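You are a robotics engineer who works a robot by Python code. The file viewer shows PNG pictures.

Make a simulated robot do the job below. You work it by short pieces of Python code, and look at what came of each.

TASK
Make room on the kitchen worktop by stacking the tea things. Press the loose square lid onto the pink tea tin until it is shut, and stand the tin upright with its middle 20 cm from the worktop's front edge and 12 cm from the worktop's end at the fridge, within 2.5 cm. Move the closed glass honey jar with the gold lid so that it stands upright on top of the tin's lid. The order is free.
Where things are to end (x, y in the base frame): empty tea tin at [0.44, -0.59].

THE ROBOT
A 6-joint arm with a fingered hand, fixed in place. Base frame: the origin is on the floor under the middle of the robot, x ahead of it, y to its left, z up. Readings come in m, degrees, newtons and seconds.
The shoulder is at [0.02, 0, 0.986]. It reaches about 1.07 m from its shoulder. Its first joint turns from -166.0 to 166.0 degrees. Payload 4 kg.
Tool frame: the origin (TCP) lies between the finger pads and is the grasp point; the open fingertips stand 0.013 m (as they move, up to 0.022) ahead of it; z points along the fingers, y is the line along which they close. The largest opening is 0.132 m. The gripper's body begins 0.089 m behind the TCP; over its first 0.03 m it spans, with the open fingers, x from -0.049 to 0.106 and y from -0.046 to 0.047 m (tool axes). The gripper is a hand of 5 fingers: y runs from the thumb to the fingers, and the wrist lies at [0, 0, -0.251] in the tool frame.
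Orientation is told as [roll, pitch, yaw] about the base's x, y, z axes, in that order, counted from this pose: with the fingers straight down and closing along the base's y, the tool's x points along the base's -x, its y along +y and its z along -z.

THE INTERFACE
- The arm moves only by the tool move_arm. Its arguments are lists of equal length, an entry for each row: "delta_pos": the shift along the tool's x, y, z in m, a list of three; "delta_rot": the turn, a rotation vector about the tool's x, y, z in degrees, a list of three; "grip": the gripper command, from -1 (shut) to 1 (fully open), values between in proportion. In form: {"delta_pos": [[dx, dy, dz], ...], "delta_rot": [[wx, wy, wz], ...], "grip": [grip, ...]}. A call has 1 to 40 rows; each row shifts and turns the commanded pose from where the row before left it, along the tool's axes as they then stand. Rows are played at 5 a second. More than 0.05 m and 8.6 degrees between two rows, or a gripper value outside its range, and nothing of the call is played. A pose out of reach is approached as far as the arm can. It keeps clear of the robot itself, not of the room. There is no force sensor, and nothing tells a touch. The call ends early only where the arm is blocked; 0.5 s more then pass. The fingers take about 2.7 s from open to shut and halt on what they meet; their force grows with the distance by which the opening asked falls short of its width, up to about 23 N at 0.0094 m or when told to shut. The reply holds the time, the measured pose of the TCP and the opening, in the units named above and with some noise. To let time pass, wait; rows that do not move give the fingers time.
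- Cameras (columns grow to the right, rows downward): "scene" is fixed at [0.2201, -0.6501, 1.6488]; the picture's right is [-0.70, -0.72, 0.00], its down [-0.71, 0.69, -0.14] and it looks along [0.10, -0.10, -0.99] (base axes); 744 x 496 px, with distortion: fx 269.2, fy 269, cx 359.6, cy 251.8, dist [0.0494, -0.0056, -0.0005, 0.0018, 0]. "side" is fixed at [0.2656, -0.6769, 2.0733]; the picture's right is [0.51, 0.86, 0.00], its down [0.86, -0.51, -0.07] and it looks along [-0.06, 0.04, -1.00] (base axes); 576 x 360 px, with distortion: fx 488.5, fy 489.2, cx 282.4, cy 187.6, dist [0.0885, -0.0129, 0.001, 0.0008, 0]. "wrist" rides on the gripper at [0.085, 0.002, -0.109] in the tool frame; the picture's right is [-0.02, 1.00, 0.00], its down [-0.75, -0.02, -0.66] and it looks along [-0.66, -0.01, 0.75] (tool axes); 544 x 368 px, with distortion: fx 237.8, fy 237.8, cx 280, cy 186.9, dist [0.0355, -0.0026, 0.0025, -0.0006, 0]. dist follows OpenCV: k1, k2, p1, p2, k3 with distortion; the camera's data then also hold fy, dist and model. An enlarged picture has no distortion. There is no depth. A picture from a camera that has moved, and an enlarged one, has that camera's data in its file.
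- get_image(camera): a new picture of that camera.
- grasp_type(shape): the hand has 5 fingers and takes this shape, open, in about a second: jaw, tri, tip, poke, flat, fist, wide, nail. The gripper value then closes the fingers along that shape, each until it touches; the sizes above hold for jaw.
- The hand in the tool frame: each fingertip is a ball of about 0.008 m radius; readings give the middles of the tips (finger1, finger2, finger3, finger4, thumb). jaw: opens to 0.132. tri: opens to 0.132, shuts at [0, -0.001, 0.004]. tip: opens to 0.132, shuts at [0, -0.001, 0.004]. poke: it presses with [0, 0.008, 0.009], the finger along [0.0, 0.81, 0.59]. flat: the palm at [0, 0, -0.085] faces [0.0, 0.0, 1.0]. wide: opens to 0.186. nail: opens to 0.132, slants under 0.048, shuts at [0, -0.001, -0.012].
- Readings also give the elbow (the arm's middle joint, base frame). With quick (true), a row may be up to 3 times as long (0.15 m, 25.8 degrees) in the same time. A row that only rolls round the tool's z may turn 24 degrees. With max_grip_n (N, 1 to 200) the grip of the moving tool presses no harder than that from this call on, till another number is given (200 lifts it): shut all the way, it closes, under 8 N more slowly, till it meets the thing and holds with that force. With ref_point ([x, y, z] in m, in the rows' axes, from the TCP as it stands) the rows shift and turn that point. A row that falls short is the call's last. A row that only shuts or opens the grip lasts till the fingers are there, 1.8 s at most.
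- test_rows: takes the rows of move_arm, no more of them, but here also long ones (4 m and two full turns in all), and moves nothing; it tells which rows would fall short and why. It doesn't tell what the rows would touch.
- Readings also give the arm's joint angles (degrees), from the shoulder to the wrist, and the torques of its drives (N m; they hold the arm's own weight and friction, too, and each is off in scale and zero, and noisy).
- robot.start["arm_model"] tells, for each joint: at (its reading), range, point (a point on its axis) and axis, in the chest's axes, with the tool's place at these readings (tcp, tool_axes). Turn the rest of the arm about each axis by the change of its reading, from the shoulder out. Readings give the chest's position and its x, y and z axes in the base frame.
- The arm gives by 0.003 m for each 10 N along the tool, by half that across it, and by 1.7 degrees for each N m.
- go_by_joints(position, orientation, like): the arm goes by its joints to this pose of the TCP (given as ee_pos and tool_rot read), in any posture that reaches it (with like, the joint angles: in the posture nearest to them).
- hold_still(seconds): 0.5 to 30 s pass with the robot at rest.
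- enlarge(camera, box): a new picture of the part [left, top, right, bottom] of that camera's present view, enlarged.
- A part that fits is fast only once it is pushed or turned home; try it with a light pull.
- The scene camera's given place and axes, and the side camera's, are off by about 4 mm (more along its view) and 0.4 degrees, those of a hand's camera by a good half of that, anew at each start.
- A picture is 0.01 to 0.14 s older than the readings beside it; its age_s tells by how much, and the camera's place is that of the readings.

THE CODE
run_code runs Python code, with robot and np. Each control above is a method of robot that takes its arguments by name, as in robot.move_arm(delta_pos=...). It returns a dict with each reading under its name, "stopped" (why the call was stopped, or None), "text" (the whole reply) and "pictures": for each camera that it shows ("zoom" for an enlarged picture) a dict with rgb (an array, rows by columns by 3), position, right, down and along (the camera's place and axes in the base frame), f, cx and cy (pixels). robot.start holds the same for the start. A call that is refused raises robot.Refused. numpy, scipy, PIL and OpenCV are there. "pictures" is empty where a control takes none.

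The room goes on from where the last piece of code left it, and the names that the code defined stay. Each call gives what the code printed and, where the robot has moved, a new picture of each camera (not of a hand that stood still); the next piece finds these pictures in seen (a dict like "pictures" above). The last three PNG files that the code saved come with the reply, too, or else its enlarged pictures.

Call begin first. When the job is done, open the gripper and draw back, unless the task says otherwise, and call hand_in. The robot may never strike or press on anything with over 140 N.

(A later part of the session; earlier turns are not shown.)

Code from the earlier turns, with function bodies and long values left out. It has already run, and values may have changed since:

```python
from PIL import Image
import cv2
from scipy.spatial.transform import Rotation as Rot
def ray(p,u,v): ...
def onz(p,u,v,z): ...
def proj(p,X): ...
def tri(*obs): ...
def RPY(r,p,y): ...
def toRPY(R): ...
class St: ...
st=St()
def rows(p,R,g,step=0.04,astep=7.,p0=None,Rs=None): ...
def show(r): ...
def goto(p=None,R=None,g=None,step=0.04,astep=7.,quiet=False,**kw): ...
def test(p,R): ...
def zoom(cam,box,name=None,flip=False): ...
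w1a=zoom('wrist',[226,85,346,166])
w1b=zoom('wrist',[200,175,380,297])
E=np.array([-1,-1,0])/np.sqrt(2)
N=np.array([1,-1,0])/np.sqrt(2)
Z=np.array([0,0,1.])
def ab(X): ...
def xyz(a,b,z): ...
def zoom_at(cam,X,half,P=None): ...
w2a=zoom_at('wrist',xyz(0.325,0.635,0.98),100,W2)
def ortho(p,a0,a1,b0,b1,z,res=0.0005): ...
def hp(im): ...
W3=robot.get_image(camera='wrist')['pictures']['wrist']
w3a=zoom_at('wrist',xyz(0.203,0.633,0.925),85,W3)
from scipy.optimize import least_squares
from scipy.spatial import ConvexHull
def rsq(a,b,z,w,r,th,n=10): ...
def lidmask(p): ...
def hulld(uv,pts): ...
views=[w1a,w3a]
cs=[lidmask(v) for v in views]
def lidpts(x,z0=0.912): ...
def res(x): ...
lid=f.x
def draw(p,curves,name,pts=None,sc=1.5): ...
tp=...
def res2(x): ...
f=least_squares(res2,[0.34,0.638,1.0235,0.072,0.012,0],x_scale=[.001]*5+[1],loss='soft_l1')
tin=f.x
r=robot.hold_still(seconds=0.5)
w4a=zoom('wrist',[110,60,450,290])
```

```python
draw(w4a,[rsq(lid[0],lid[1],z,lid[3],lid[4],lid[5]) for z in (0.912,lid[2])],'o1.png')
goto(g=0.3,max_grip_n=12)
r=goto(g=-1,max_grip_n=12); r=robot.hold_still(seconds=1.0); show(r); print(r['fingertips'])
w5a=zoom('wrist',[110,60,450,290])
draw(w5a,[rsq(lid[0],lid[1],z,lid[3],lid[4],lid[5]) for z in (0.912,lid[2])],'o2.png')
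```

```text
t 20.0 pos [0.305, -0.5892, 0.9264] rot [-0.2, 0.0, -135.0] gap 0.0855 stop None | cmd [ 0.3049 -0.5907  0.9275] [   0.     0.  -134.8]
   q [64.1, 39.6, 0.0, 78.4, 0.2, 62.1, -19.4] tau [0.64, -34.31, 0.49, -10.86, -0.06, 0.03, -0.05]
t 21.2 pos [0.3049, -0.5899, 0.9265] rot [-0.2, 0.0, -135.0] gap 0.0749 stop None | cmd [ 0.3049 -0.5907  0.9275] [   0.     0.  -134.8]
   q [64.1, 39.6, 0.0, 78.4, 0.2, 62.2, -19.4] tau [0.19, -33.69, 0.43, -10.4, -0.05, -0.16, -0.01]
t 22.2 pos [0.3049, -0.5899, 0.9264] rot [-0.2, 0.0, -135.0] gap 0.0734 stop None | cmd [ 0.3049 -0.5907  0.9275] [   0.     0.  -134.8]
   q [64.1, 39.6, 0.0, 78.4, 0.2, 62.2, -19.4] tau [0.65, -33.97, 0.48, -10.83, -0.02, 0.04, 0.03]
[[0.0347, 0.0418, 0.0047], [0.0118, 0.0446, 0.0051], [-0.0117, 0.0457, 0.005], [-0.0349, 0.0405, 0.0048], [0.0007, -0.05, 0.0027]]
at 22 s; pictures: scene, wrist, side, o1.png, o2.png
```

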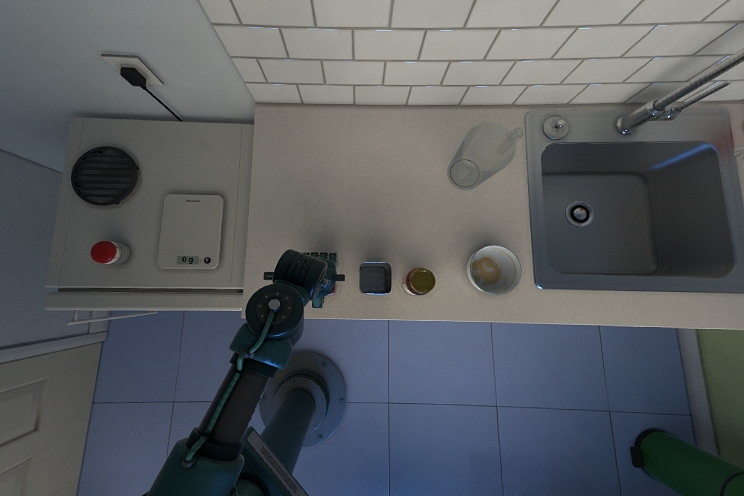

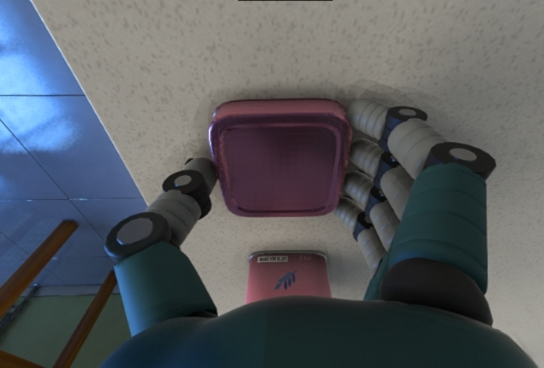

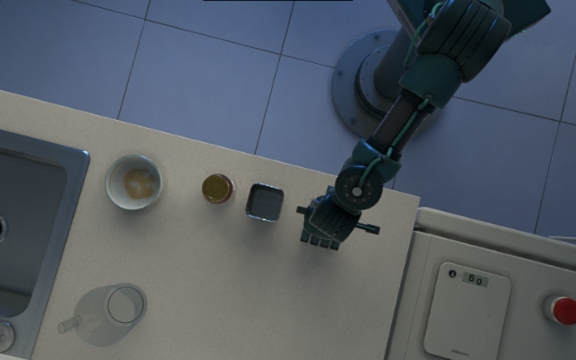

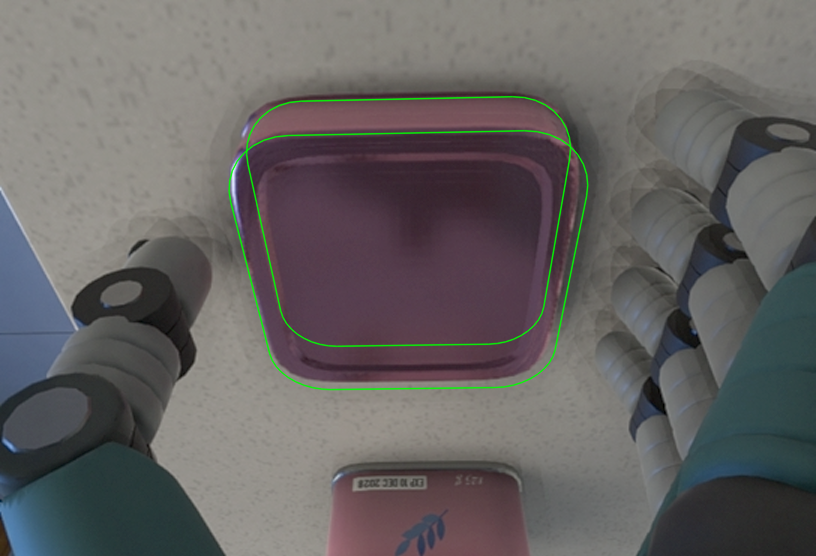

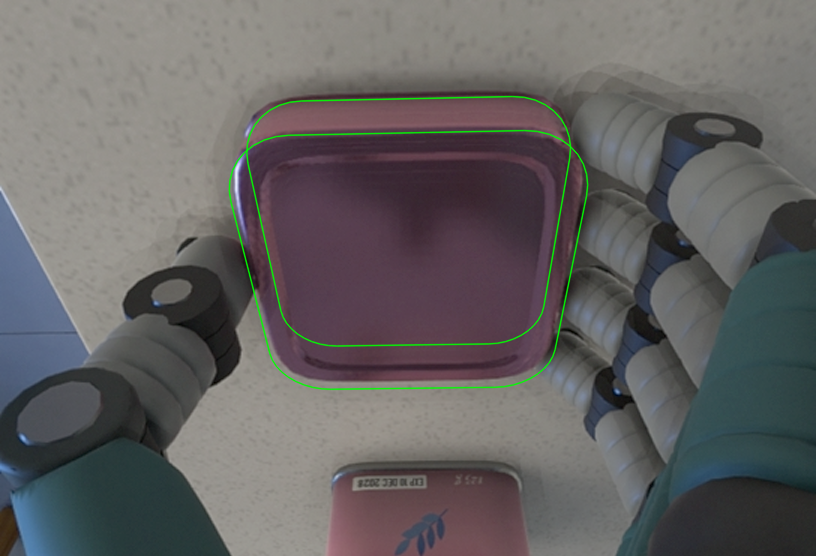

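```python
goto(xyz(0.2021,0.6333,0.95),step=0.008)
goto(xyz(0.2021,0.6333,1.09),step=0.03)
goto(xyz(0.3404,0.6378,1.10),RPY(0,0,-135.3),step=0.025); r=robot.hold_still(seconds=0.6); show(r); print(ab(r['ee_pos']),r['fingertips'])
w6a=zoom('wrist',[110,30,450,260])
draw(w6a,[rsq(*tin),rsq(tin[0],tin[1],0.912,tin[3]+0.002,tin[4],tin[5])],'o2.png')
```

```text
t 23.2 pos [0.3055, -0.5897, 0.9493] rot [-0.1, 0.0, -135.0] gap 0.0734 stop None | cmd [ 0.3049 -0.5907  0.95  ] [   0.     0.  -134.8]
   q [64.2, 38.6, 0.0, 76.6, 0.2, 65.0, -19.5] tau [0.68, -33.35, 0.53, -11.29, 0.01, 0.01, -0.01]
t 24.6 pos [0.305, -0.5911, 1.0881] rot [-0.1, 0.0, -135.0] gap 0.0427 stop None | cmd [ 0.3049 -0.5907  1.09  ] [   0.     0.  -134.8]
   q [64.1, 35.6, 0.0, 59.6, 0.9, 85.0, -20.2] tau [0.52, -33.43, 0.21, -11.47, 0.1, -0.03, -0.06]
t 26.5 pos [0.2121, -0.6913, 1.1005] rot [-0.1, 0.1, -135.2] gap 0.0 stop None | cmd [ 0.2103 -0.6917  1.1   ] [   0.     0.  -135.3]
   q [74.6, 50.1, 0.0, 29.1, 0.2, 100.9, -29.5] tau [0.77, -38.55, 0.53, -11.29, 0.02, 0.13, -0.05]
t 27.1 pos [0.2122, -0.6912, 1.1004] rot [-0.1, 0.1, -135.2] gap 0.0 stop None | cmd [ 0.2103 -0.6917  1.1   ] [   0.     0.  -135.3]
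   q [74.6, 50.1, 0.0, 29.2, 0.0, 100.8, -29.2] tau [0.06, -38.92, 0.4, -10.71, 0.0, 0.04, 0.0]
[0.3387 0.6388 1.1004] [[0.035, -0.0019, 0.0022], [0.012, 0.0045, 0.005], [-0.0123, 0.0043, 0.0055], [-0.035, -0.0016, 0.0036], [0.0001, -0.0046, 0.0007]]
at 27 s; pictures: scene, wrist, side, o2.png
```

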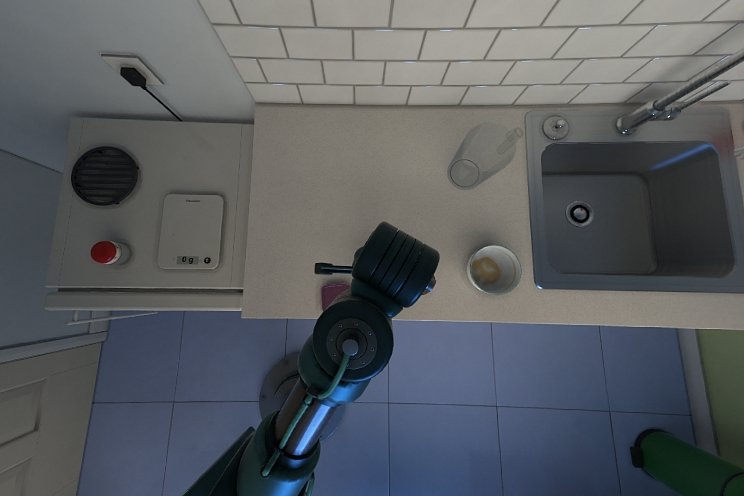

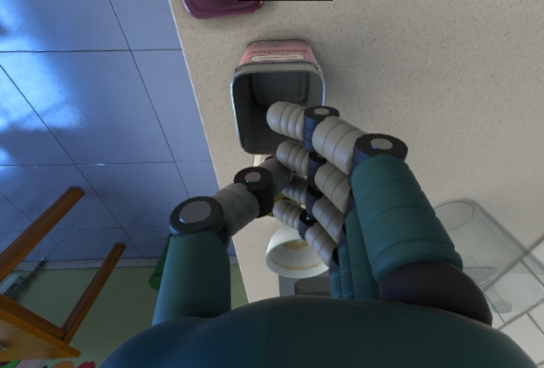

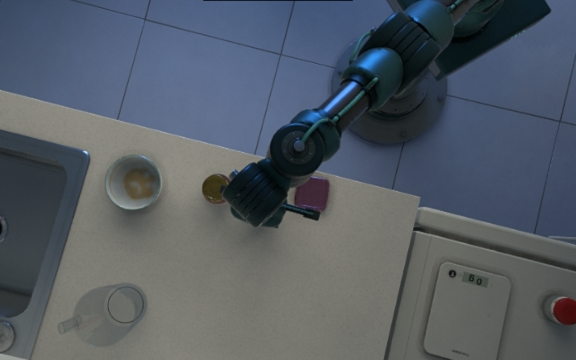

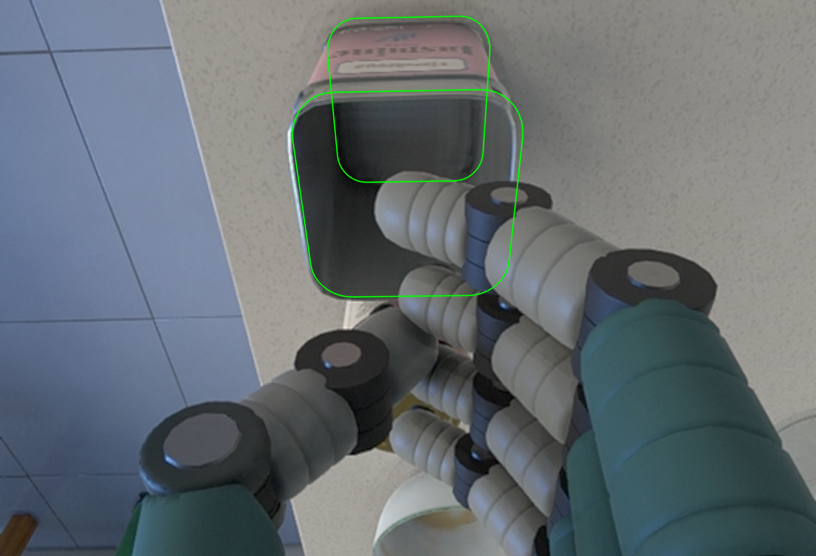

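```python
goto(g=0.6,quiet=True)
goto(xyz(0.21,0.60,1.10),RPY(0,0,-135),quiet=True)
goto(xyz(0.20,0.59,1.03)); r=robot.hold_still(seconds=0.6); show(r)
W7=robot.get_image(camera='wrist')['pictures']['wrist']
w7a=zoom_at('wrist',xyz(0.225,0.585,0.925),95,W7)
```

```text
t 30.6 pos [0.2753, -0.5579, 1.0294] rot [-0.2, -0.1, -134.9] gap 0.1041 stop None | cmd [ 0.2758 -0.5586  1.03  ] [   0.    0. -135.]
   q [65.3, 30.2, 0.0, 78.8, 0.1, 71.2, -20.5] tau [0.32, -29.98, 0.27, -11.7, -0.03, -0.02, 0.07]
t 31.2 pos [0.2754, -0.5581, 1.0297] rot [-0.2, -0.1, -134.9] gap 0.1041 stop None | cmd [ 0.2758 -0.5586  1.03  ] [   0.    0. -135.]
   q [65.3, 30.2, 0.0, 78.7, 0.0, 71.3, -20.5] tau [0.69, -30.27, 0.54, -11.74, 0.02, 0.02, -0.03]
at 31 s; pictures: scene, wrist, side, 054_zoom.png
```

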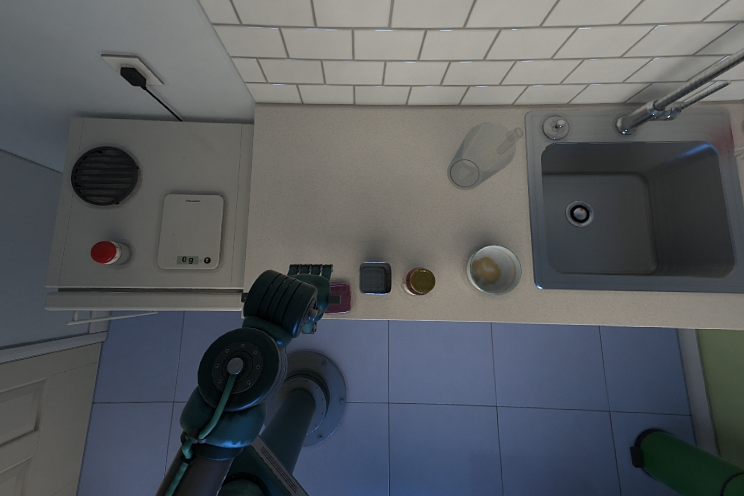

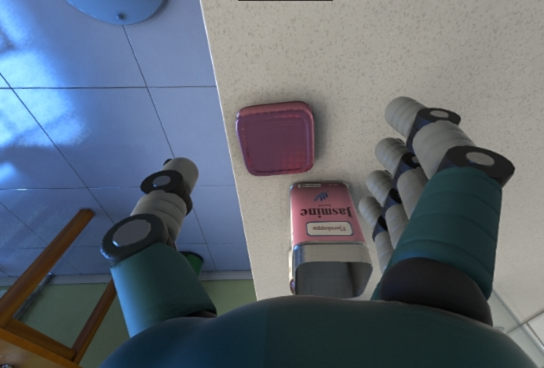

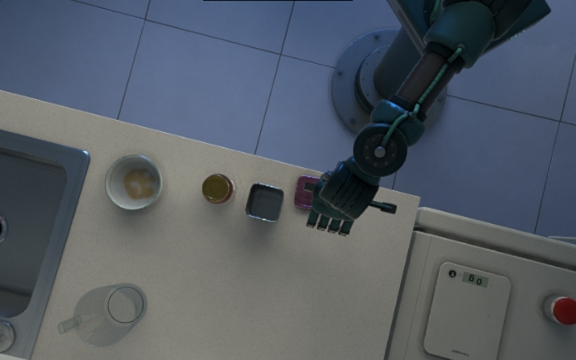

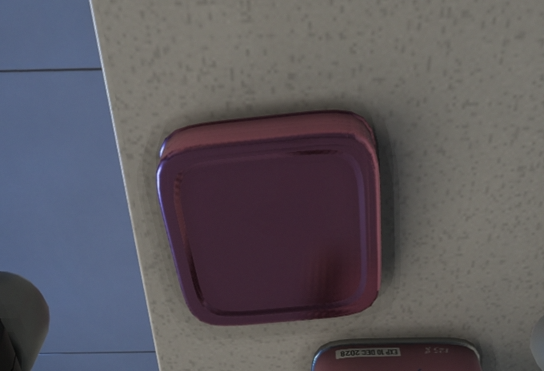

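```python
def toolR(yaw,tilt=0,roll=0):
    # tilt>0: fingers swing toward tool -x (the way the camera looks)
    return RPY(0,0,yaw)@Rot.from_euler('y',-tilt,degrees=True).as_matrix()@Rot.from_euler('x',roll,degrees=True).as_matrix()
Rt=toolR(-135,25); print(ab(Rt[:,2]))
print(test(xyz(0.15,0.59,1.0),Rt))
goto(xyz(0.15,0.59,1.01),Rt,g=1.0)
goto(xyz(0.15,0.59,0.965),step=0.015); r=robot.hold_still(seconds=0.6)
W8=robot.get_image(camera='wrist')['pictures']['wrist']; print(ab(W8['position']))
w8a=zoom_at('wrist',xyz(0.225,0.585,0.92),65,W8)
```

```text
[ 0.4226  0.     -0.9063]
every row is in reach
fingertips at the last pose, as now bent (base frame): [[0.375, -0.545, 0.98], [0.36, -0.56, 0.99], [0.345, -0.575, 1.001], [0.329, -0.59, 1.01], [0.266, -0.48, 0.997]]
t 32.5 pos [0.3114, -0.5222, 1.0107] rot [0.1, -24.7, -135.2] gap 0.1315 stop None | cmd [ 0.3111 -0.5233  1.01  ] [   0.  -25. -135.]
   q [45.0, 29.9, 0.0, 88.1, 44.4, 53.2, -38.0] tau [-0.08, -29.35, 0.42, -10.99, 0.51, -0.43, 0.0]
t 33.5 pos [0.3104, -0.5215, 0.9646] rot [0.0, -24.8, -135.1] gap 0.1315 stop None | cmd [ 0.3111 -0.5233  0.965 ] [   0.  -25. -135.]
   q [45.5, 31.7, 0.0, 92.9, 39.1, 48.1, -31.6] tau [1.0, -30.41, 0.57, -10.05, 0.52, -0.41, 0.01]
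[0.0283 0.5897 1.0278]
at 34 s; pictures: scene, wrist, side, 061_zoom.png
```

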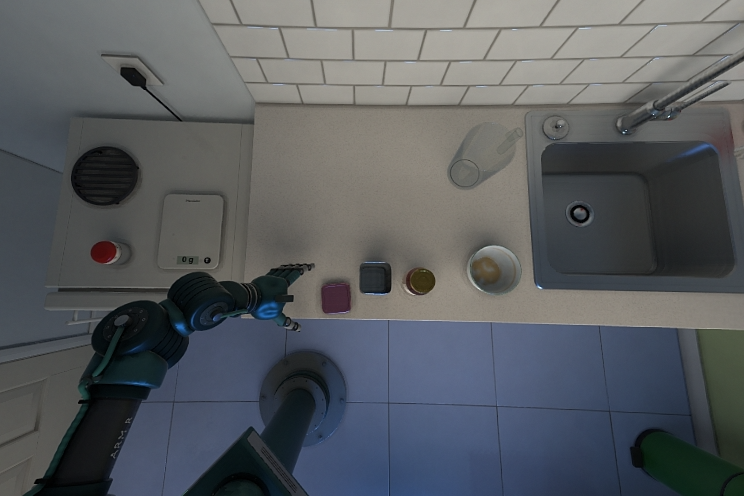

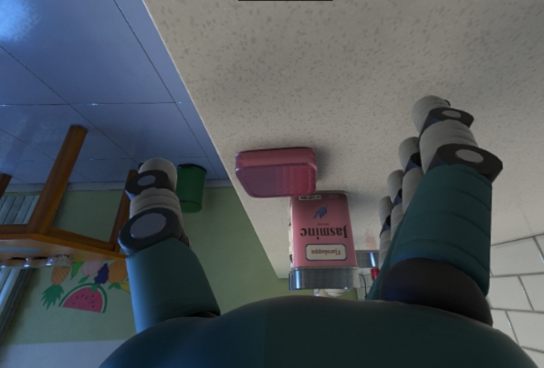

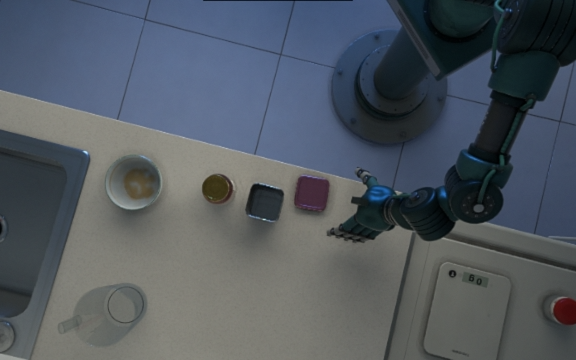

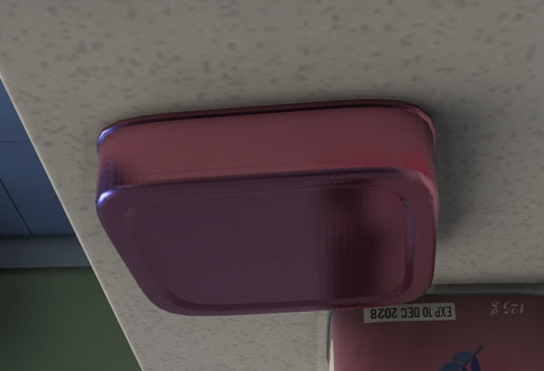

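```python
c4=lidmask(w4a); c7=lidmask(w7a)
tmp=dict(w8a); im=w8a['rgb'].copy()
mm=np.zeros(im.shape[:2],np.uint8); cv2.fillPoly(mm,[np.array([[0,371],[0,330],[325,316],[420,305],[445,270],[544,270],[544,371]])],1); im[mm>0]=100; tmp['rgb']=im
c8=lidmask(tmp); c8=c8[~((c8[:,0]>315)&(c8[:,1]>265))]
def cor(p,h):
    q=dict(p); A=np.stack([p['right'],p['down'],p['along']],1)
    q['position']=np.array(p['position'])+A@h[:3]
    B=A@Rot.from_rotvec(np.radians(h[3:6])).as_matrix()
    q['right'],q['down'],q['along']=B[:,0],B[:,1],B[:,2]
    return q
def lidm(a,b,th,z0,H,w,wb,r,re=0.002):
    out=[rsq(a,b,z0,wb-0.0015,r+(wb-w)/2-0.00075,th),rsq(a,b,z0+0.001,wb,r+(wb-w)/2,th)]
    for t in (0,30,60,90):
        d=re*(1-np.cos(np.radians(t)))
        out.append(rsq(a,b,z0+H-re+re*np.sin(np.radians(t)),w-2*d,r-d,th))
    return np.vstack(out)
V=[(w1a,cs[0],0),(w3a,cs[1],0),(w4a,c4,0),(w7a,c7,1),(w8a,c8,1)]
def res(x):
    h=x[:6]; z0,H,w,wb,r=x[6:11]; P=x[11:17].reshape(2,3); J=x[17:].reshape(-1,3)
    out=[]
    for i,(v,c,k) in enumerate(V):
        q=cor(v,h); q['position']=q['position']+J[i]
        out.append(hulld(proj(q,lidm(*P[k],z0,H,w,wb,r)),c)*0.3)
    out+= [h[:3]/0.002,h[3:]/0.25,J.ravel()/0.0004,[(z0-0.9115)/0.003]]
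    return np.concatenate(out)
x0=np.r_[np.zeros(6),0.912,0.018,0.075,0.077,0.014,0.202,0.632,0,0.24,0.585,5,np.zeros(15)]
f=least_squares(res,x0,x_scale=np.r_[[.001]*3,[.2]*3,[.001]*5,.001,.001,1,.001,.001,1,[.001]*15],loss='soft_l1'); x=f.x
print(x[:6],x[6:11],x[11:17],x[17:],np.std(f.fun)); HE=x[:6]; LD=x[6:11]; L2=x[14:17]
def drawl(v,c,P,name):
    q=cor(v,HE); M=lidm(*P,*LD); draw(q,[M[40:80],M[80:120],M[200:240]],name,c)
drawl(w8a,c8,L2,'o1.png'); drawl(w4a,c4,x[11:14],'o2.png'); drawl(w7a,c7,L2,'o3.png')
```

```text
[ 0.      0.002  -0.0004  0.115  -0.1225 -0.0368] [0.911  0.0178 0.0759 0.0767 0.0149] [0.2036 0.6316 0.113  0.2456 0.5841 5.1835] [ 0.      0.0002 -0.      0.0001  0.0002 -0.0002 -0.0001 -0.0006  0.0002 -0.     -0.0001  0.      0.      0.0001  0.0001] 0.27187331885006105
at 34 s; pictures: o1.png, o2.png, o3.png
```

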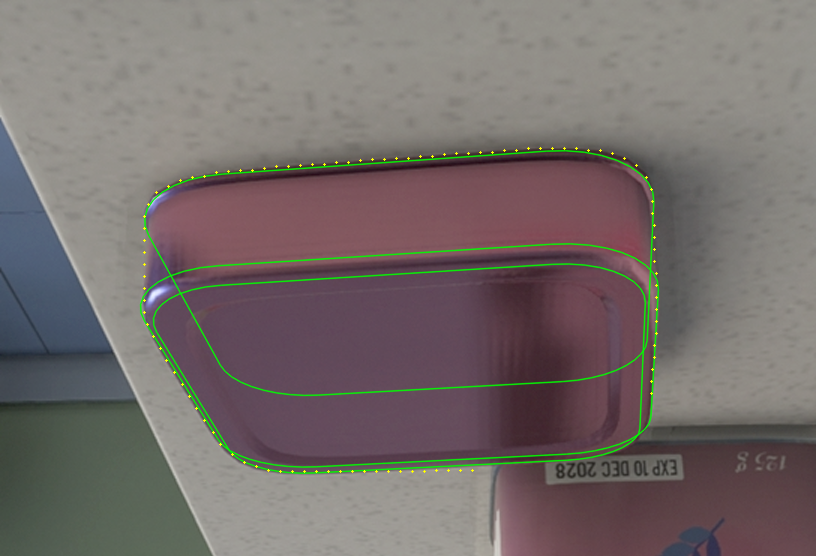

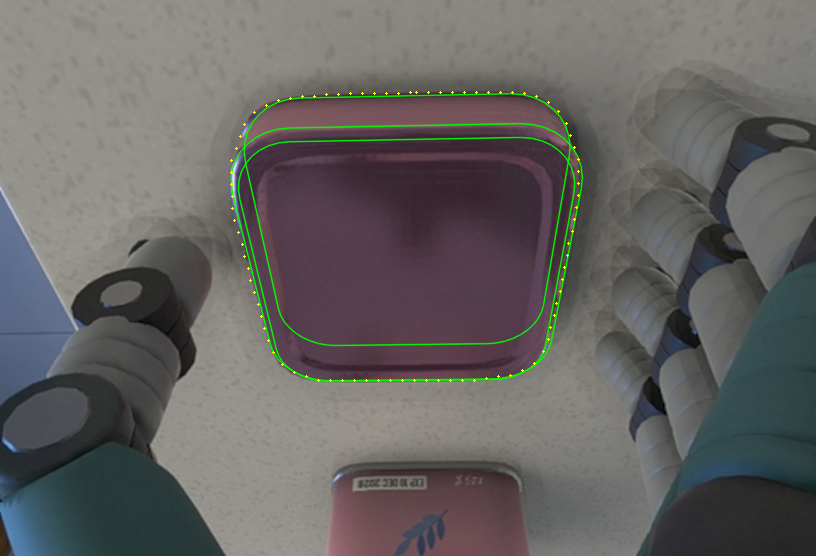

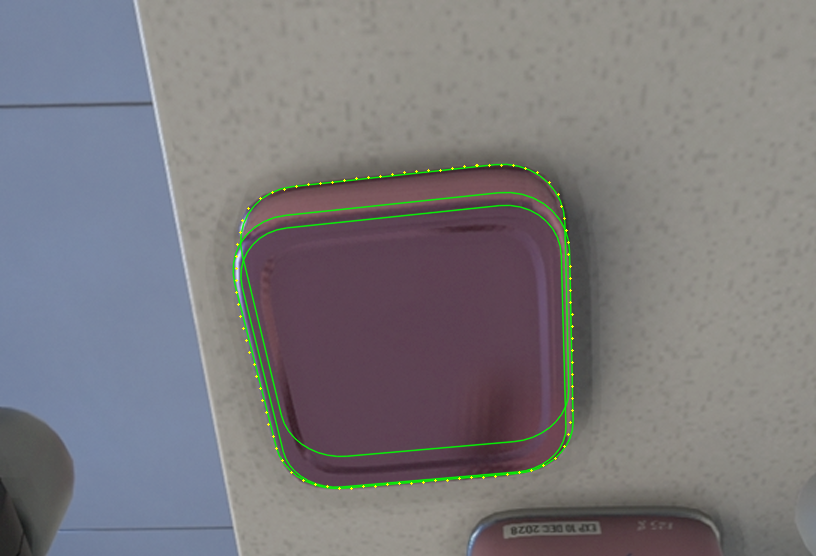

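```python
goto(xyz(0.15,0.62,1.0),step=0.02,quiet=True)
goto(xyz(0.12,0.64,0.98),RPY(0,0,-130),g=0.2,quiet=True)
goto(xyz(0.12,0.64,0.930),step=0.012,quiet=True)
for z in np.arange(0.928,0.9195,-0.001):
    goto(xyz(0.12,0.64,z),quiet=True); r=robot.hold_still(seconds=0.5)
    print(round(z,4),ab(r['ee_pos']),r['tool_rot'],r['joint torques'][1],r['joint torques'][3],np.array(r['fingertips'])[:,2])
    if r['ee_pos'][2]-z>0.0012: break
goto(xyz(0.12,0.64,0.97),step=0.015)
```

```text
0.928 [0.1187 0.6404 0.928 ] [0.0, 0.1, -129.9] -33.72 -10.8 [0.0047 0.0048 0.0058 0.005  0.0028]
0.927 [0.1209 0.6395 0.9274] [0.0, 0.1, -129.9] -33.9 -10.74 [0.0047 0.0048 0.0058 0.005  0.0028]
0.926 [0.1197 0.64   0.9265] [0.0, 0.1, -129.9] -33.36 -10.77 [0.0047 0.0048 0.0058 0.005  0.0028]
0.925 [0.1197 0.6396 0.9236] [0.0, 0.1, -129.9] -33.58 -10.7 [0.0047 0.0048 0.0058 0.005  0.0028]
0.924 [0.1199 0.6389 0.9241] [0.1, 0.0, -129.8] -32.29 -9.96 [0.0047 0.0048 0.0058 0.005  0.0028]
0.923 [0.1199 0.6389 0.9239] [0.2, 0.0, -129.8] -31.55 -9.33 [0.0047 0.0048 0.0058 0.005  0.0028]
0.922 [0.1198 0.6391 0.9237] [0.3, -0.1, -129.9] -29.84 -9.22 [0.0047 0.0048 0.0058 0.005  0.0028]
t 46.1 pos [0.3684, -0.5363, 0.9691] rot [0.1, 0.0, -130.0] gap 0.0799 stop None | cmd [ 0.3677 -0.5374  0.97  ] [   0.    0. -130.]
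   q [57.0, 35.6, 0.0, 78.8, 0.0, 65.6, -17.2] tau [0.04, -32.25, 0.21, -11.43, 0.01, 0.02, 0.02]
at 46 s; pictures: scene, wrist, side
```

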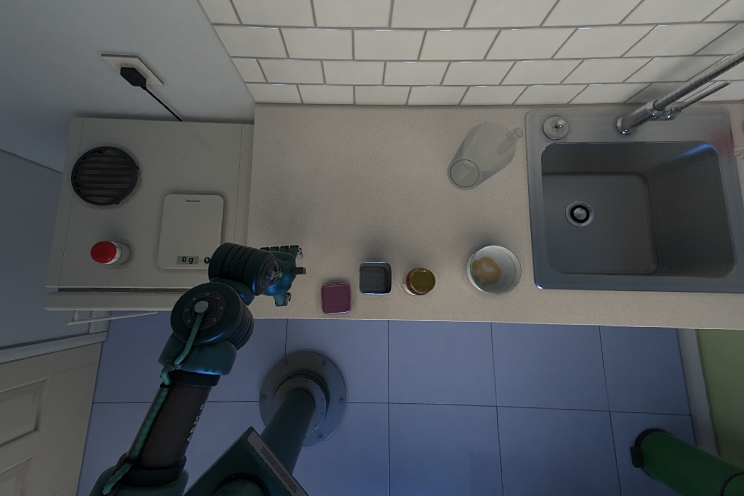

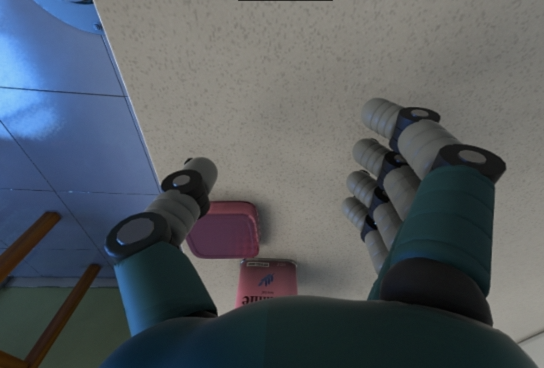

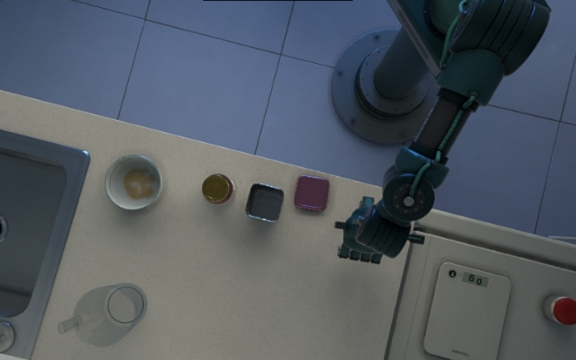

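```python
def settle(target,R=None,n=2,tol=0.0005,show_=True):
    # correct small residual pose error
    for i in range(n):
        r=robot.hold_still(seconds=0.5); e=np.array(target)-np.array(r['ee_pos'])
        if np.abs(e).max()<tol: break
        goto(st.p+np.clip(e,-0.003,0.003)*0.8,quiet=True)
    r=robot.hold_still(seconds=0.5); st.last=r
    if show_: print('at',ab(r['ee_pos']),r['tool_rot'],'gap',r['finger_gap'],'tau',r['joint torques'][1],r['joint torques'][3])
    return r
goto(xyz(0.15,0.60,1.0),g=0.5,quiet=True)
Rg=toolR(-135+5.2,0,0.0)
goto(xyz(0.2445,0.5855,0.98),Rg,step=0.02,quiet=True)
goto(xyz(0.2445,0.5855,0.945),step=0.01,quiet=True)
r=settle(xyz(0.2445,0.5855,0.945))
w9=zoom('wrist',[110,60,450,290]); drawl(w9,None,L2,'o1.png')
```

```text
at [0.2442 0.5851 0.9449] [0.1, 0.0, -130.0] gap 0.0983 tau -31.8 -10.84
at 52 s; pictures: scene, wrist, side, o1.png
```

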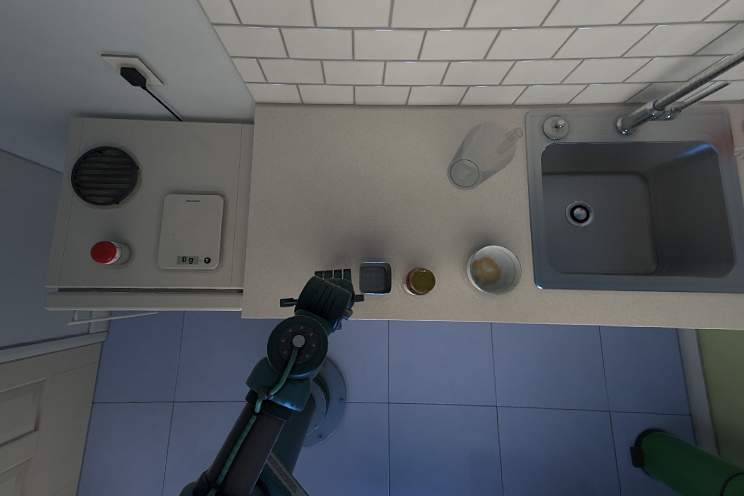

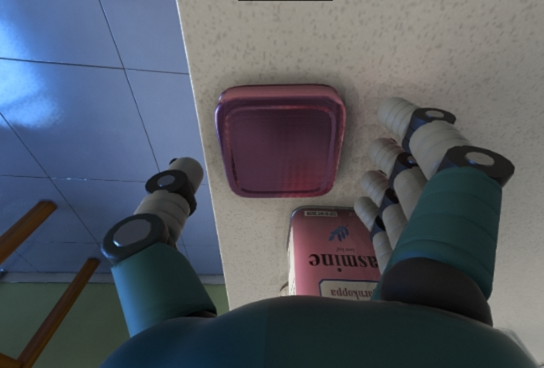

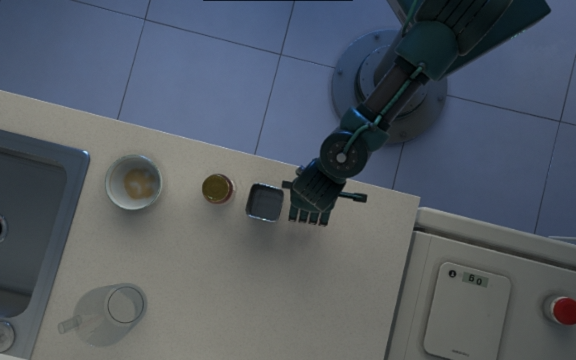

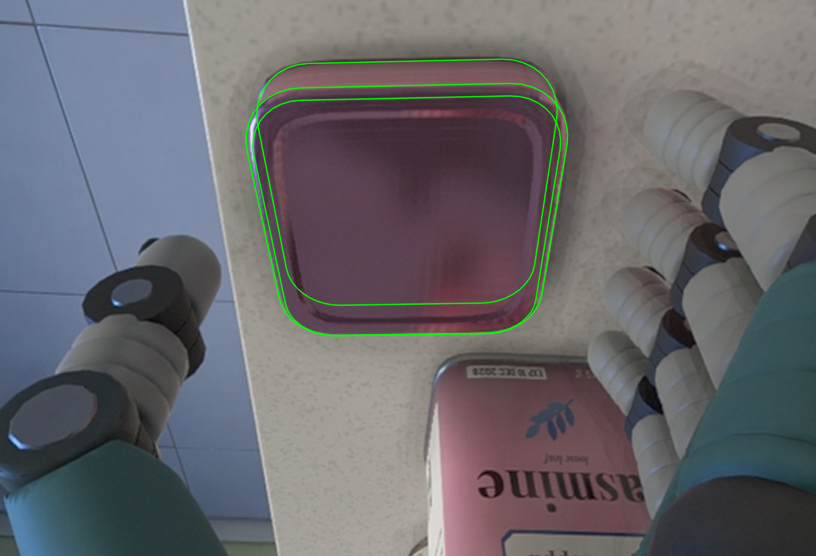

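```python
goto(g=0.36,quiet=True)
goto(st.p+np.array([0,0,0.930-0.9449]),step=0.008,quiet=True)
goto(st.p+np.array([0,0,-0.0056]),step=0.003,quiet=True)
r=settle(xyz(0.245,0.5853,0.9244))
for g in (0.2,0.08):
    goto(g=g,quiet=True,max_grip_n=14); r=robot.hold_still(seconds=0.6); print(g,r['finger_gap'],ab(r['ee_pos']),r['fingertips'])
w10=zoom('wrist',[110,60,450,290]); drawl(w10,None,L2,'o1.png')
```

```text
at [0.2454 0.5841 0.9243] [0.1, 0.0, -130.0] gap 0.0886 tau -31.77 -10.89
0.2 0.0778 [0.2454 0.584  0.9248] [[0.0351, 0.0459, 0.0056], [0.0124, 0.0488, 0.0051], [-0.0119, 0.0481, 0.005], [-0.0347, 0.0461, 0.0048], [-0.0001, -0.0499, 0.0036]]
0.08 0.0748 [0.2454 0.5841 0.9245] [[0.0352, 0.045, 0.0051], [0.0124, 0.047, 0.0045], [-0.0122, 0.0465, 0.0057], [-0.0353, 0.043, 0.0055], [-0.0004, -0.0483, 0.0025]]
at 62 s; pictures: scene, wrist, side, o1.png
```

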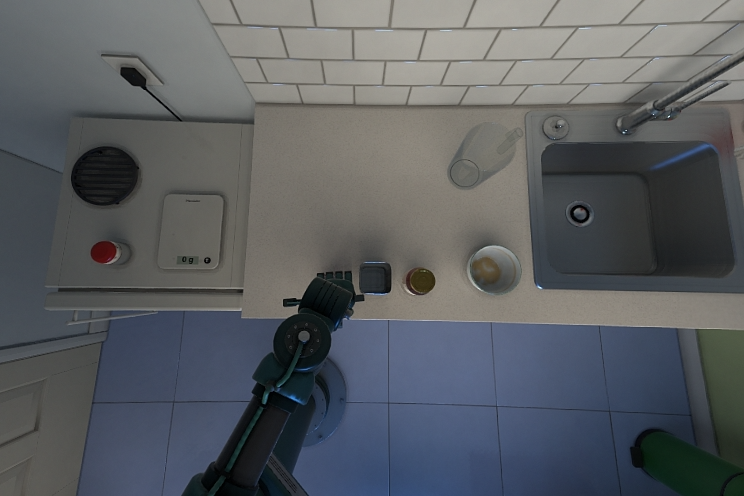

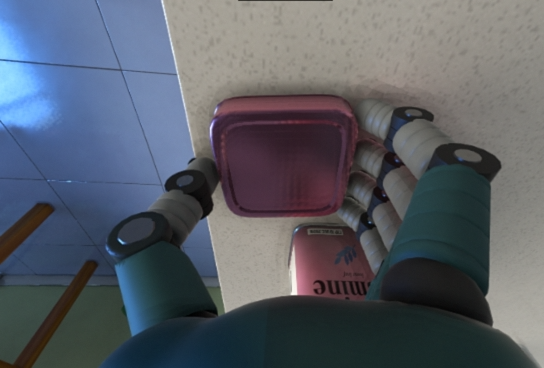

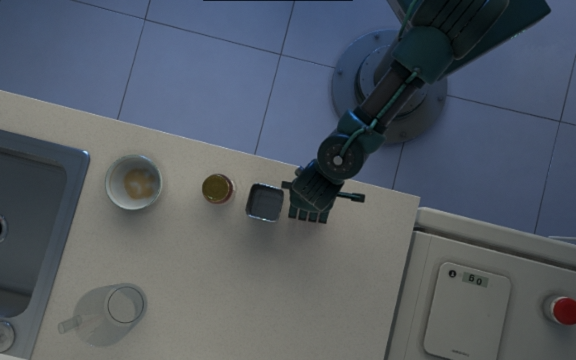

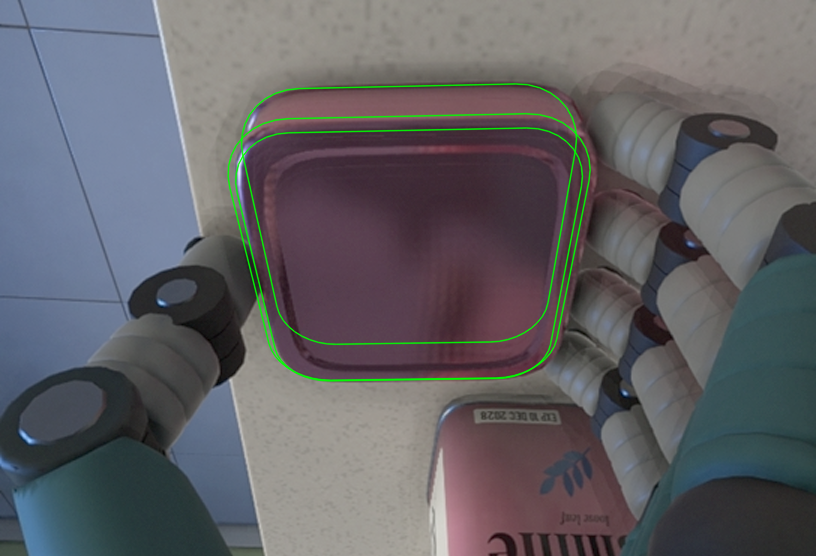

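```python
def fitheld(z,c=None,x0=None):
    # lid pose from the outline, away from the fingers
    c=lidmask(z) if c is None else c
    return c
goto(st.p+np.array([0,0,0.004]),step=0.002,quiet=True)
r=goto(xyz(0.20,0.65,st.p[2]),RPY(0,0,-135),step=0.01,astep=1.0); print(r['fingertips'])
ims=[w10['rgb']]
for i in range(3):
    r=robot.hold_still(seconds=2); print(r['finger_gap'],r['fingertips'])
    z=zoom('wrist',[110,60,450,290]); ims.append(z['rgb'])
Image.fromarray(np.vstack([np.hstack(ims[:2]),np.hstack(ims[2:])])).save('o1.png')
```

```text
t 64.3 pos [0.3187, -0.6008, 0.9282] rot [0.1, 0.0, -134.8] gap 0.0748 stop None | cmd [ 0.3182 -0.601   0.9279] [   0.    0. -135.]
   q [63.5, 41.5, 0.0, 74.4, 0.2, 64.0, -18.9] tau [0.57, -34.9, 0.42, -11.11, -0.12, 0.05, -0.01]
[[0.0346, 0.0439, 0.0054], [0.0124, 0.047, 0.0045], [-0.0122, 0.0465, 0.0057], [-0.0353, 0.043, 0.0055], [-0.0004, -0.0483, 0.0025]]
0.0748 [[0.0346, 0.0439, 0.0054], [0.0124, 0.047, 0.0045], [-0.0122, 0.0465, 0.0057], [-0.0353, 0.043, 0.0055], [-0.0004, -0.0483, 0.0025]]
0.0748 [[0.0346, 0.0439, 0.0054], [0.0124, 0.047, 0.0045], [-0.0122, 0.0465, 0.0057], [-0.0353, 0.043, 0.0055], [-0.0004, -0.0483, 0.0025]]
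0.0748 [[0.0346, 0.0439, 0.0054], [0.0124, 0.047, 0.0045], [-0.0122, 0.0465, 0.0057], [-0.0353, 0.043, 0.0055], [-0.0004, -0.0483, 0.0025]]
at 70 s; pictures: scene, wrist, side, o1.png
```

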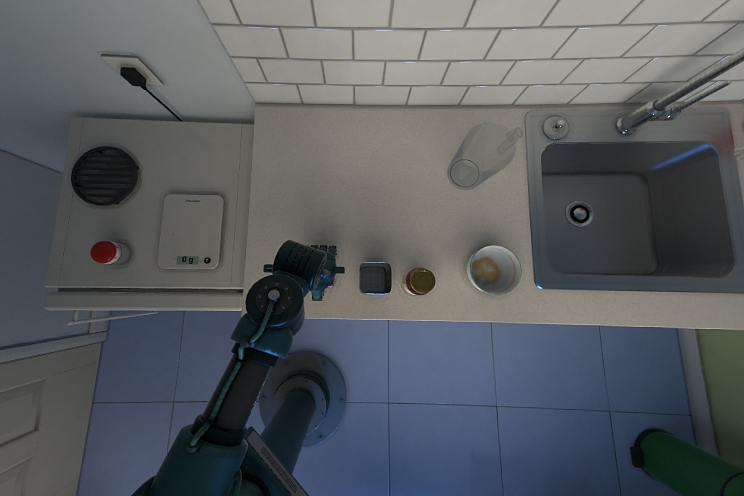

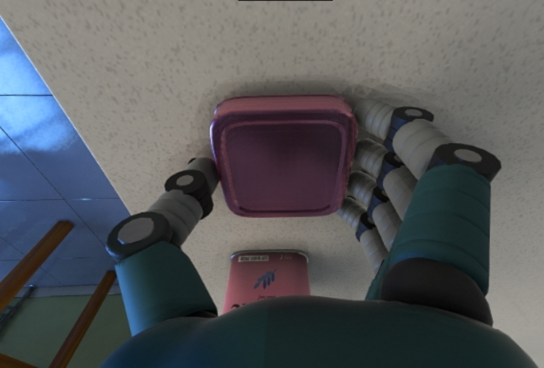

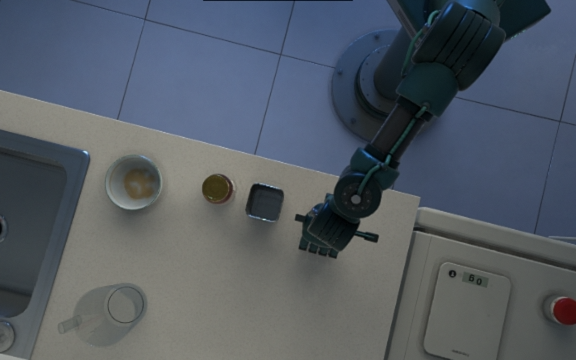

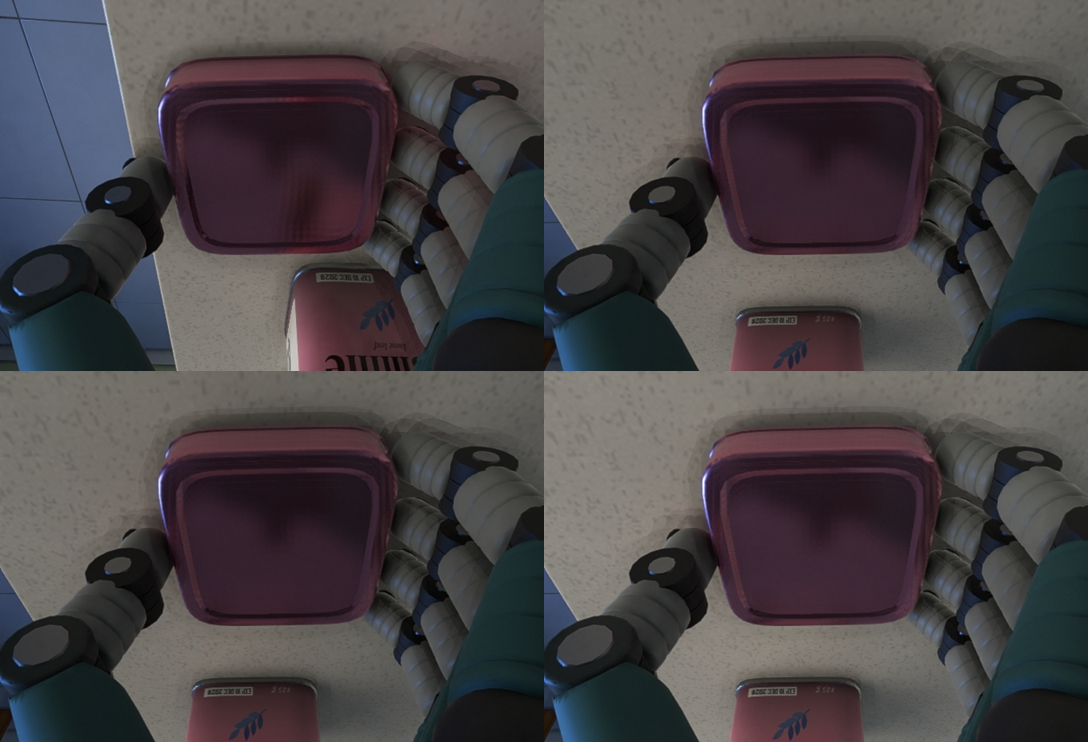

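```python
ims=[]
for z in (0.95,0.99,1.06):
    r=goto(xyz(0.20,0.65,z),step=0.008,quiet=True); print(r['finger_gap'],r['fingertips'])
    if r['finger_gap']<0.0735: break
r=robot.hold_still(seconds=0.5)
w11=zoom('wrist',[110,60,450,290])
```

```text
0.0748 [[0.0346, 0.0439, 0.0054], [0.0124, 0.047, 0.0045], [-0.0122, 0.0465, 0.0057], [-0.0353, 0.043, 0.0055], [-0.0004, -0.0483, 0.0025]]
0.0748 [[0.0346, 0.0439, 0.0054], [0.0124, 0.047, 0.0045], [-0.0122, 0.0465, 0.0057], [-0.0353, 0.043, 0.0055], [-0.0004, -0.0483, 0.0025]]
0.0748 [[0.0346, 0.0439, 0.0054], [0.0124, 0.047, 0.0045], [-0.0122, 0.0465, 0.0057], [-0.0353, 0.043, 0.0055], [-0.0004, -0.0483, 0.0025]]
at 75 s; pictures: scene, wrist, side, 119_zoom.png
```

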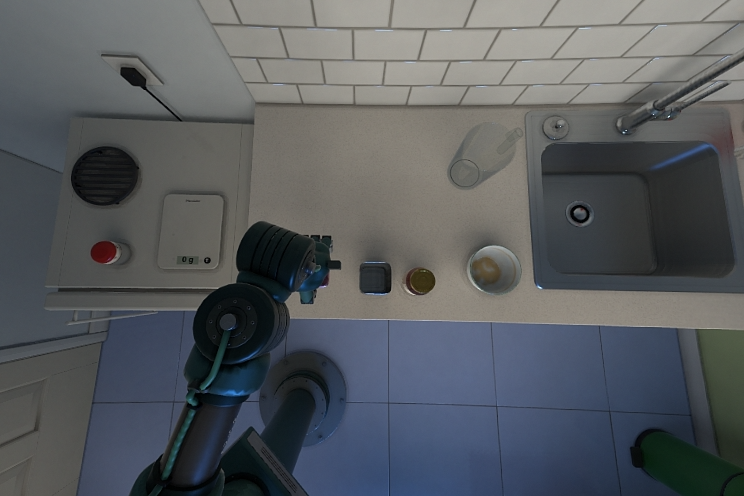

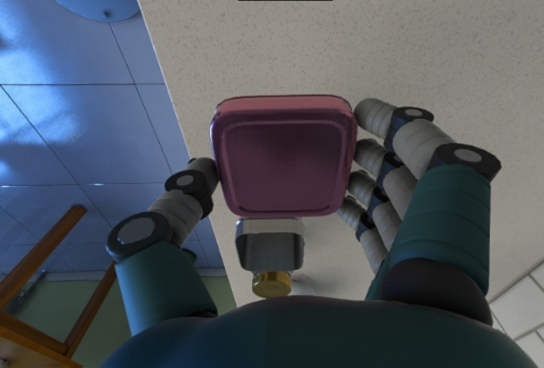

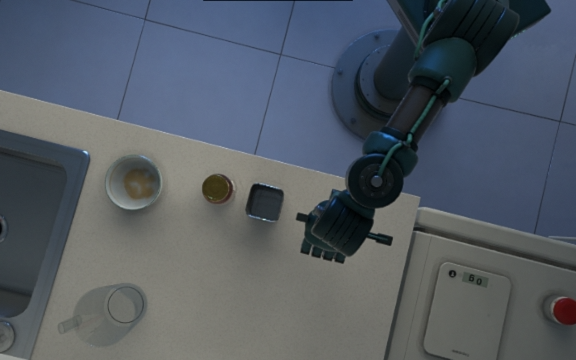

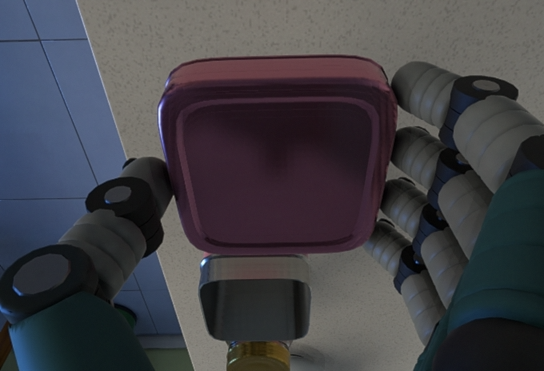

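```python
goto(xyz(0.245,0.6375,1.05),step=0.01,quiet=True); r=robot.hold_still(seconds=0.7); print(r['finger_gap'],ab(r['ee_pos']),r['tool_rot'])
w12=zoom('wrist',[200,190,365,300])
goto(xyz(0.26,0.6375,1.065),step=0.01,quiet=True)
goto(xyz(0.365,0.6375,1.065),step=0.01,quiet=True); r=robot.hold_still(seconds=0.7); print(r['finger_gap'],ab(r['ee_pos']),r['tool_rot'])
w13=zoom('wrist',[190,0,375,125])
draw(cor(w12,HE),[rsq(*tin)],'o1.png'); draw(cor(w13,HE),[rsq(*tin)],'o2.png')
```

```text
0.0748 [0.2444 0.6372 1.0511] [0.1, 0.0, -134.8]
0.0748 [0.3642 0.6355 1.0633] [0.1, -0.1, -134.8]
at 82 s; pictures: scene, wrist, side, o1.png, o2.png
```

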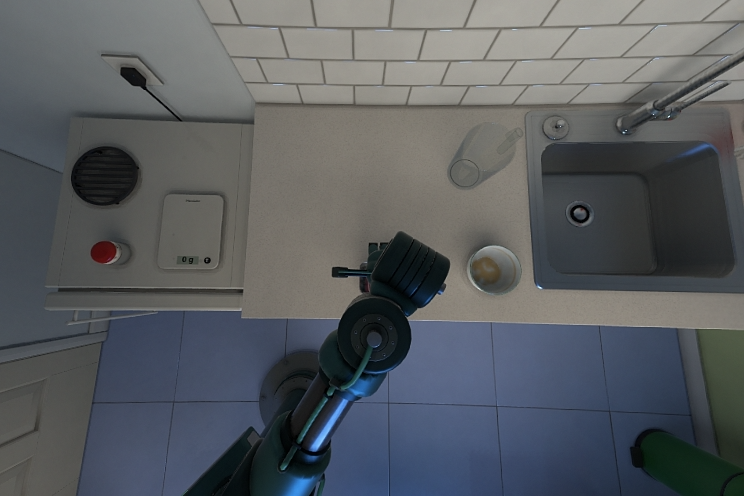

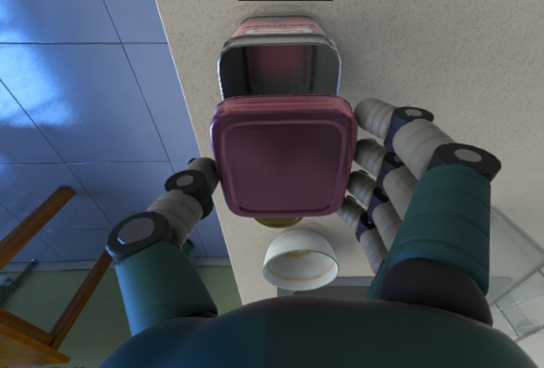

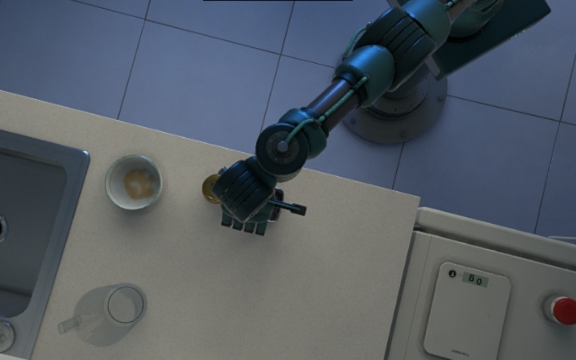

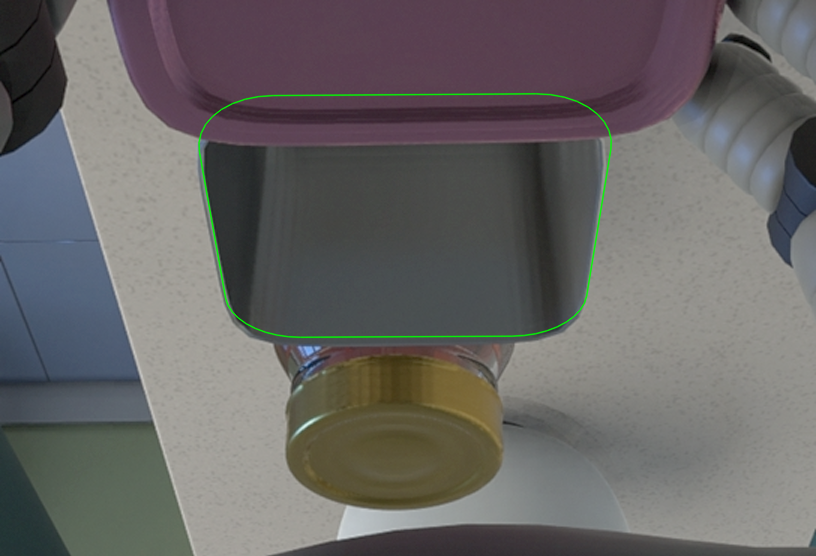

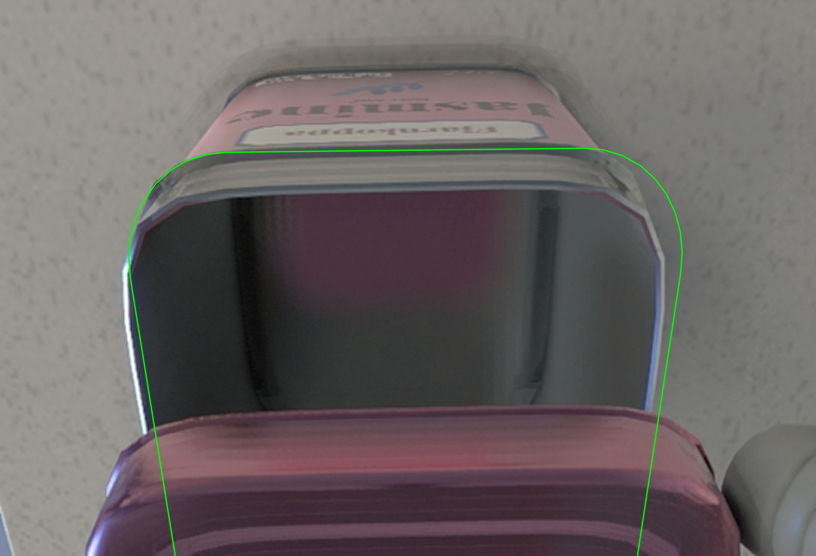

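```python
def un(pts,sc=1.5): return (np.array(pts,float)+0.5)/sc-0.5
tp2=[(w2a,np.array([(230,187),(280,186),(330,185.5),(169,230),(173,280),(179,330),(392,230),(388,280),(382,330),(240,363),(320,363)],float)),
(w1b,np.array([(240,196),(310,195),(195,220),(198,255),(356,220),(352,255),(240,284),(310,284)],float)),
(w12,un([(198,160),(208,230),(222,300),(608,160),(598,230),(586,305),(300,345),(400,345),(520,343)])),
(w13,un([(260,190),(400,186),(540,184),(123,275),(131,350),(140,425),(665,270),(660,340),(655,405)])),
(w6a,un([(340,97),(400,96),(470,95),(288,135),(298,205),(306,255),(517,140),(340,299),(380,298)]))]
def res2(x,sel): return np.concatenate([hulld(proj(cor(v,HE),rsq(x[0],x[1],x[2],x[3],0.012,x[4])),c) for v,c in [tp2[i] for i in sel]])
for sel in ([0,1],[2,3],[2,3,4],[0,1,2,3,4]):
    f=least_squares(res2,[0.34,0.638,1.0235,0.072,0],x_scale=[.001]*4+[1],loss='soft_l1',args=(sel,));print(sel,f.x,np.std(f.fun))
    if sel==[2,3,4]: T2=f.x
draw(cor(w13,HE),[rsq(*T2[:4],0.012,T2[4])],'o2.png')
# held lid
c11=lidmask(w11)
def lid6(x):
    M=lidm(0,0,0,0,*LD[1:])
    Rr=Rot.from_rotvec(np.radians(x[3]*E+x[4]*N+x[5]*Z)).as_matrix()
    return M@Rr.T+xyz(*x[:3])
tcp11=np.array(w11['position'])-RPY(0.1,0,-134.8)@np.array([0.085,0.002,-0.109]); print('tcp',ab(tcp11))
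for wt in (10,0.3):
    f=least_squares(lambda x: np.r_[hulld(proj(cor(w11,HE),lid6(x)),c11),x[3:5]*wt],[0.2,0.65,1.046,0,0,0],x_scale=[.001]*3+[1]*3,loss='soft_l1'); print(f.x,np.std(f.fun),f.x[:3]-ab(tcp11))
M=lid6(f.x); draw(cor(w11,HE),[M[40:80],M[80:120],M[200:240]],'o1.png',c11)
```

```text
[0, 1] [ 0.3414  0.6371  1.0243  0.0721 -0.061 ] 1.591095938448852
[2, 3] [0.3452 0.6366 1.0218 0.0733 0.374 ] 2.102291570857128
[2, 3, 4] [0.345  0.6365 1.022  0.0732 0.3661] 2.0622028141676587
[0, 1, 2, 3, 4] [0.3449 0.6366 1.0218 0.0733 0.3513] 2.543731332093849
tcp [0.2009 0.6495 1.0606]
[ 0.2002  0.6518  1.0478 -0.0869  0.0913  0.4557] 2.1789864364821274 [-0.0007  0.0023 -0.0128]
[ 0.1997  0.6515  1.0483 -2.3119  1.2317 -0.1488] 1.9827885438006965 [-0.0012  0.002  -0.0123]
at 82 s; pictures: o2.png, o1.png
```

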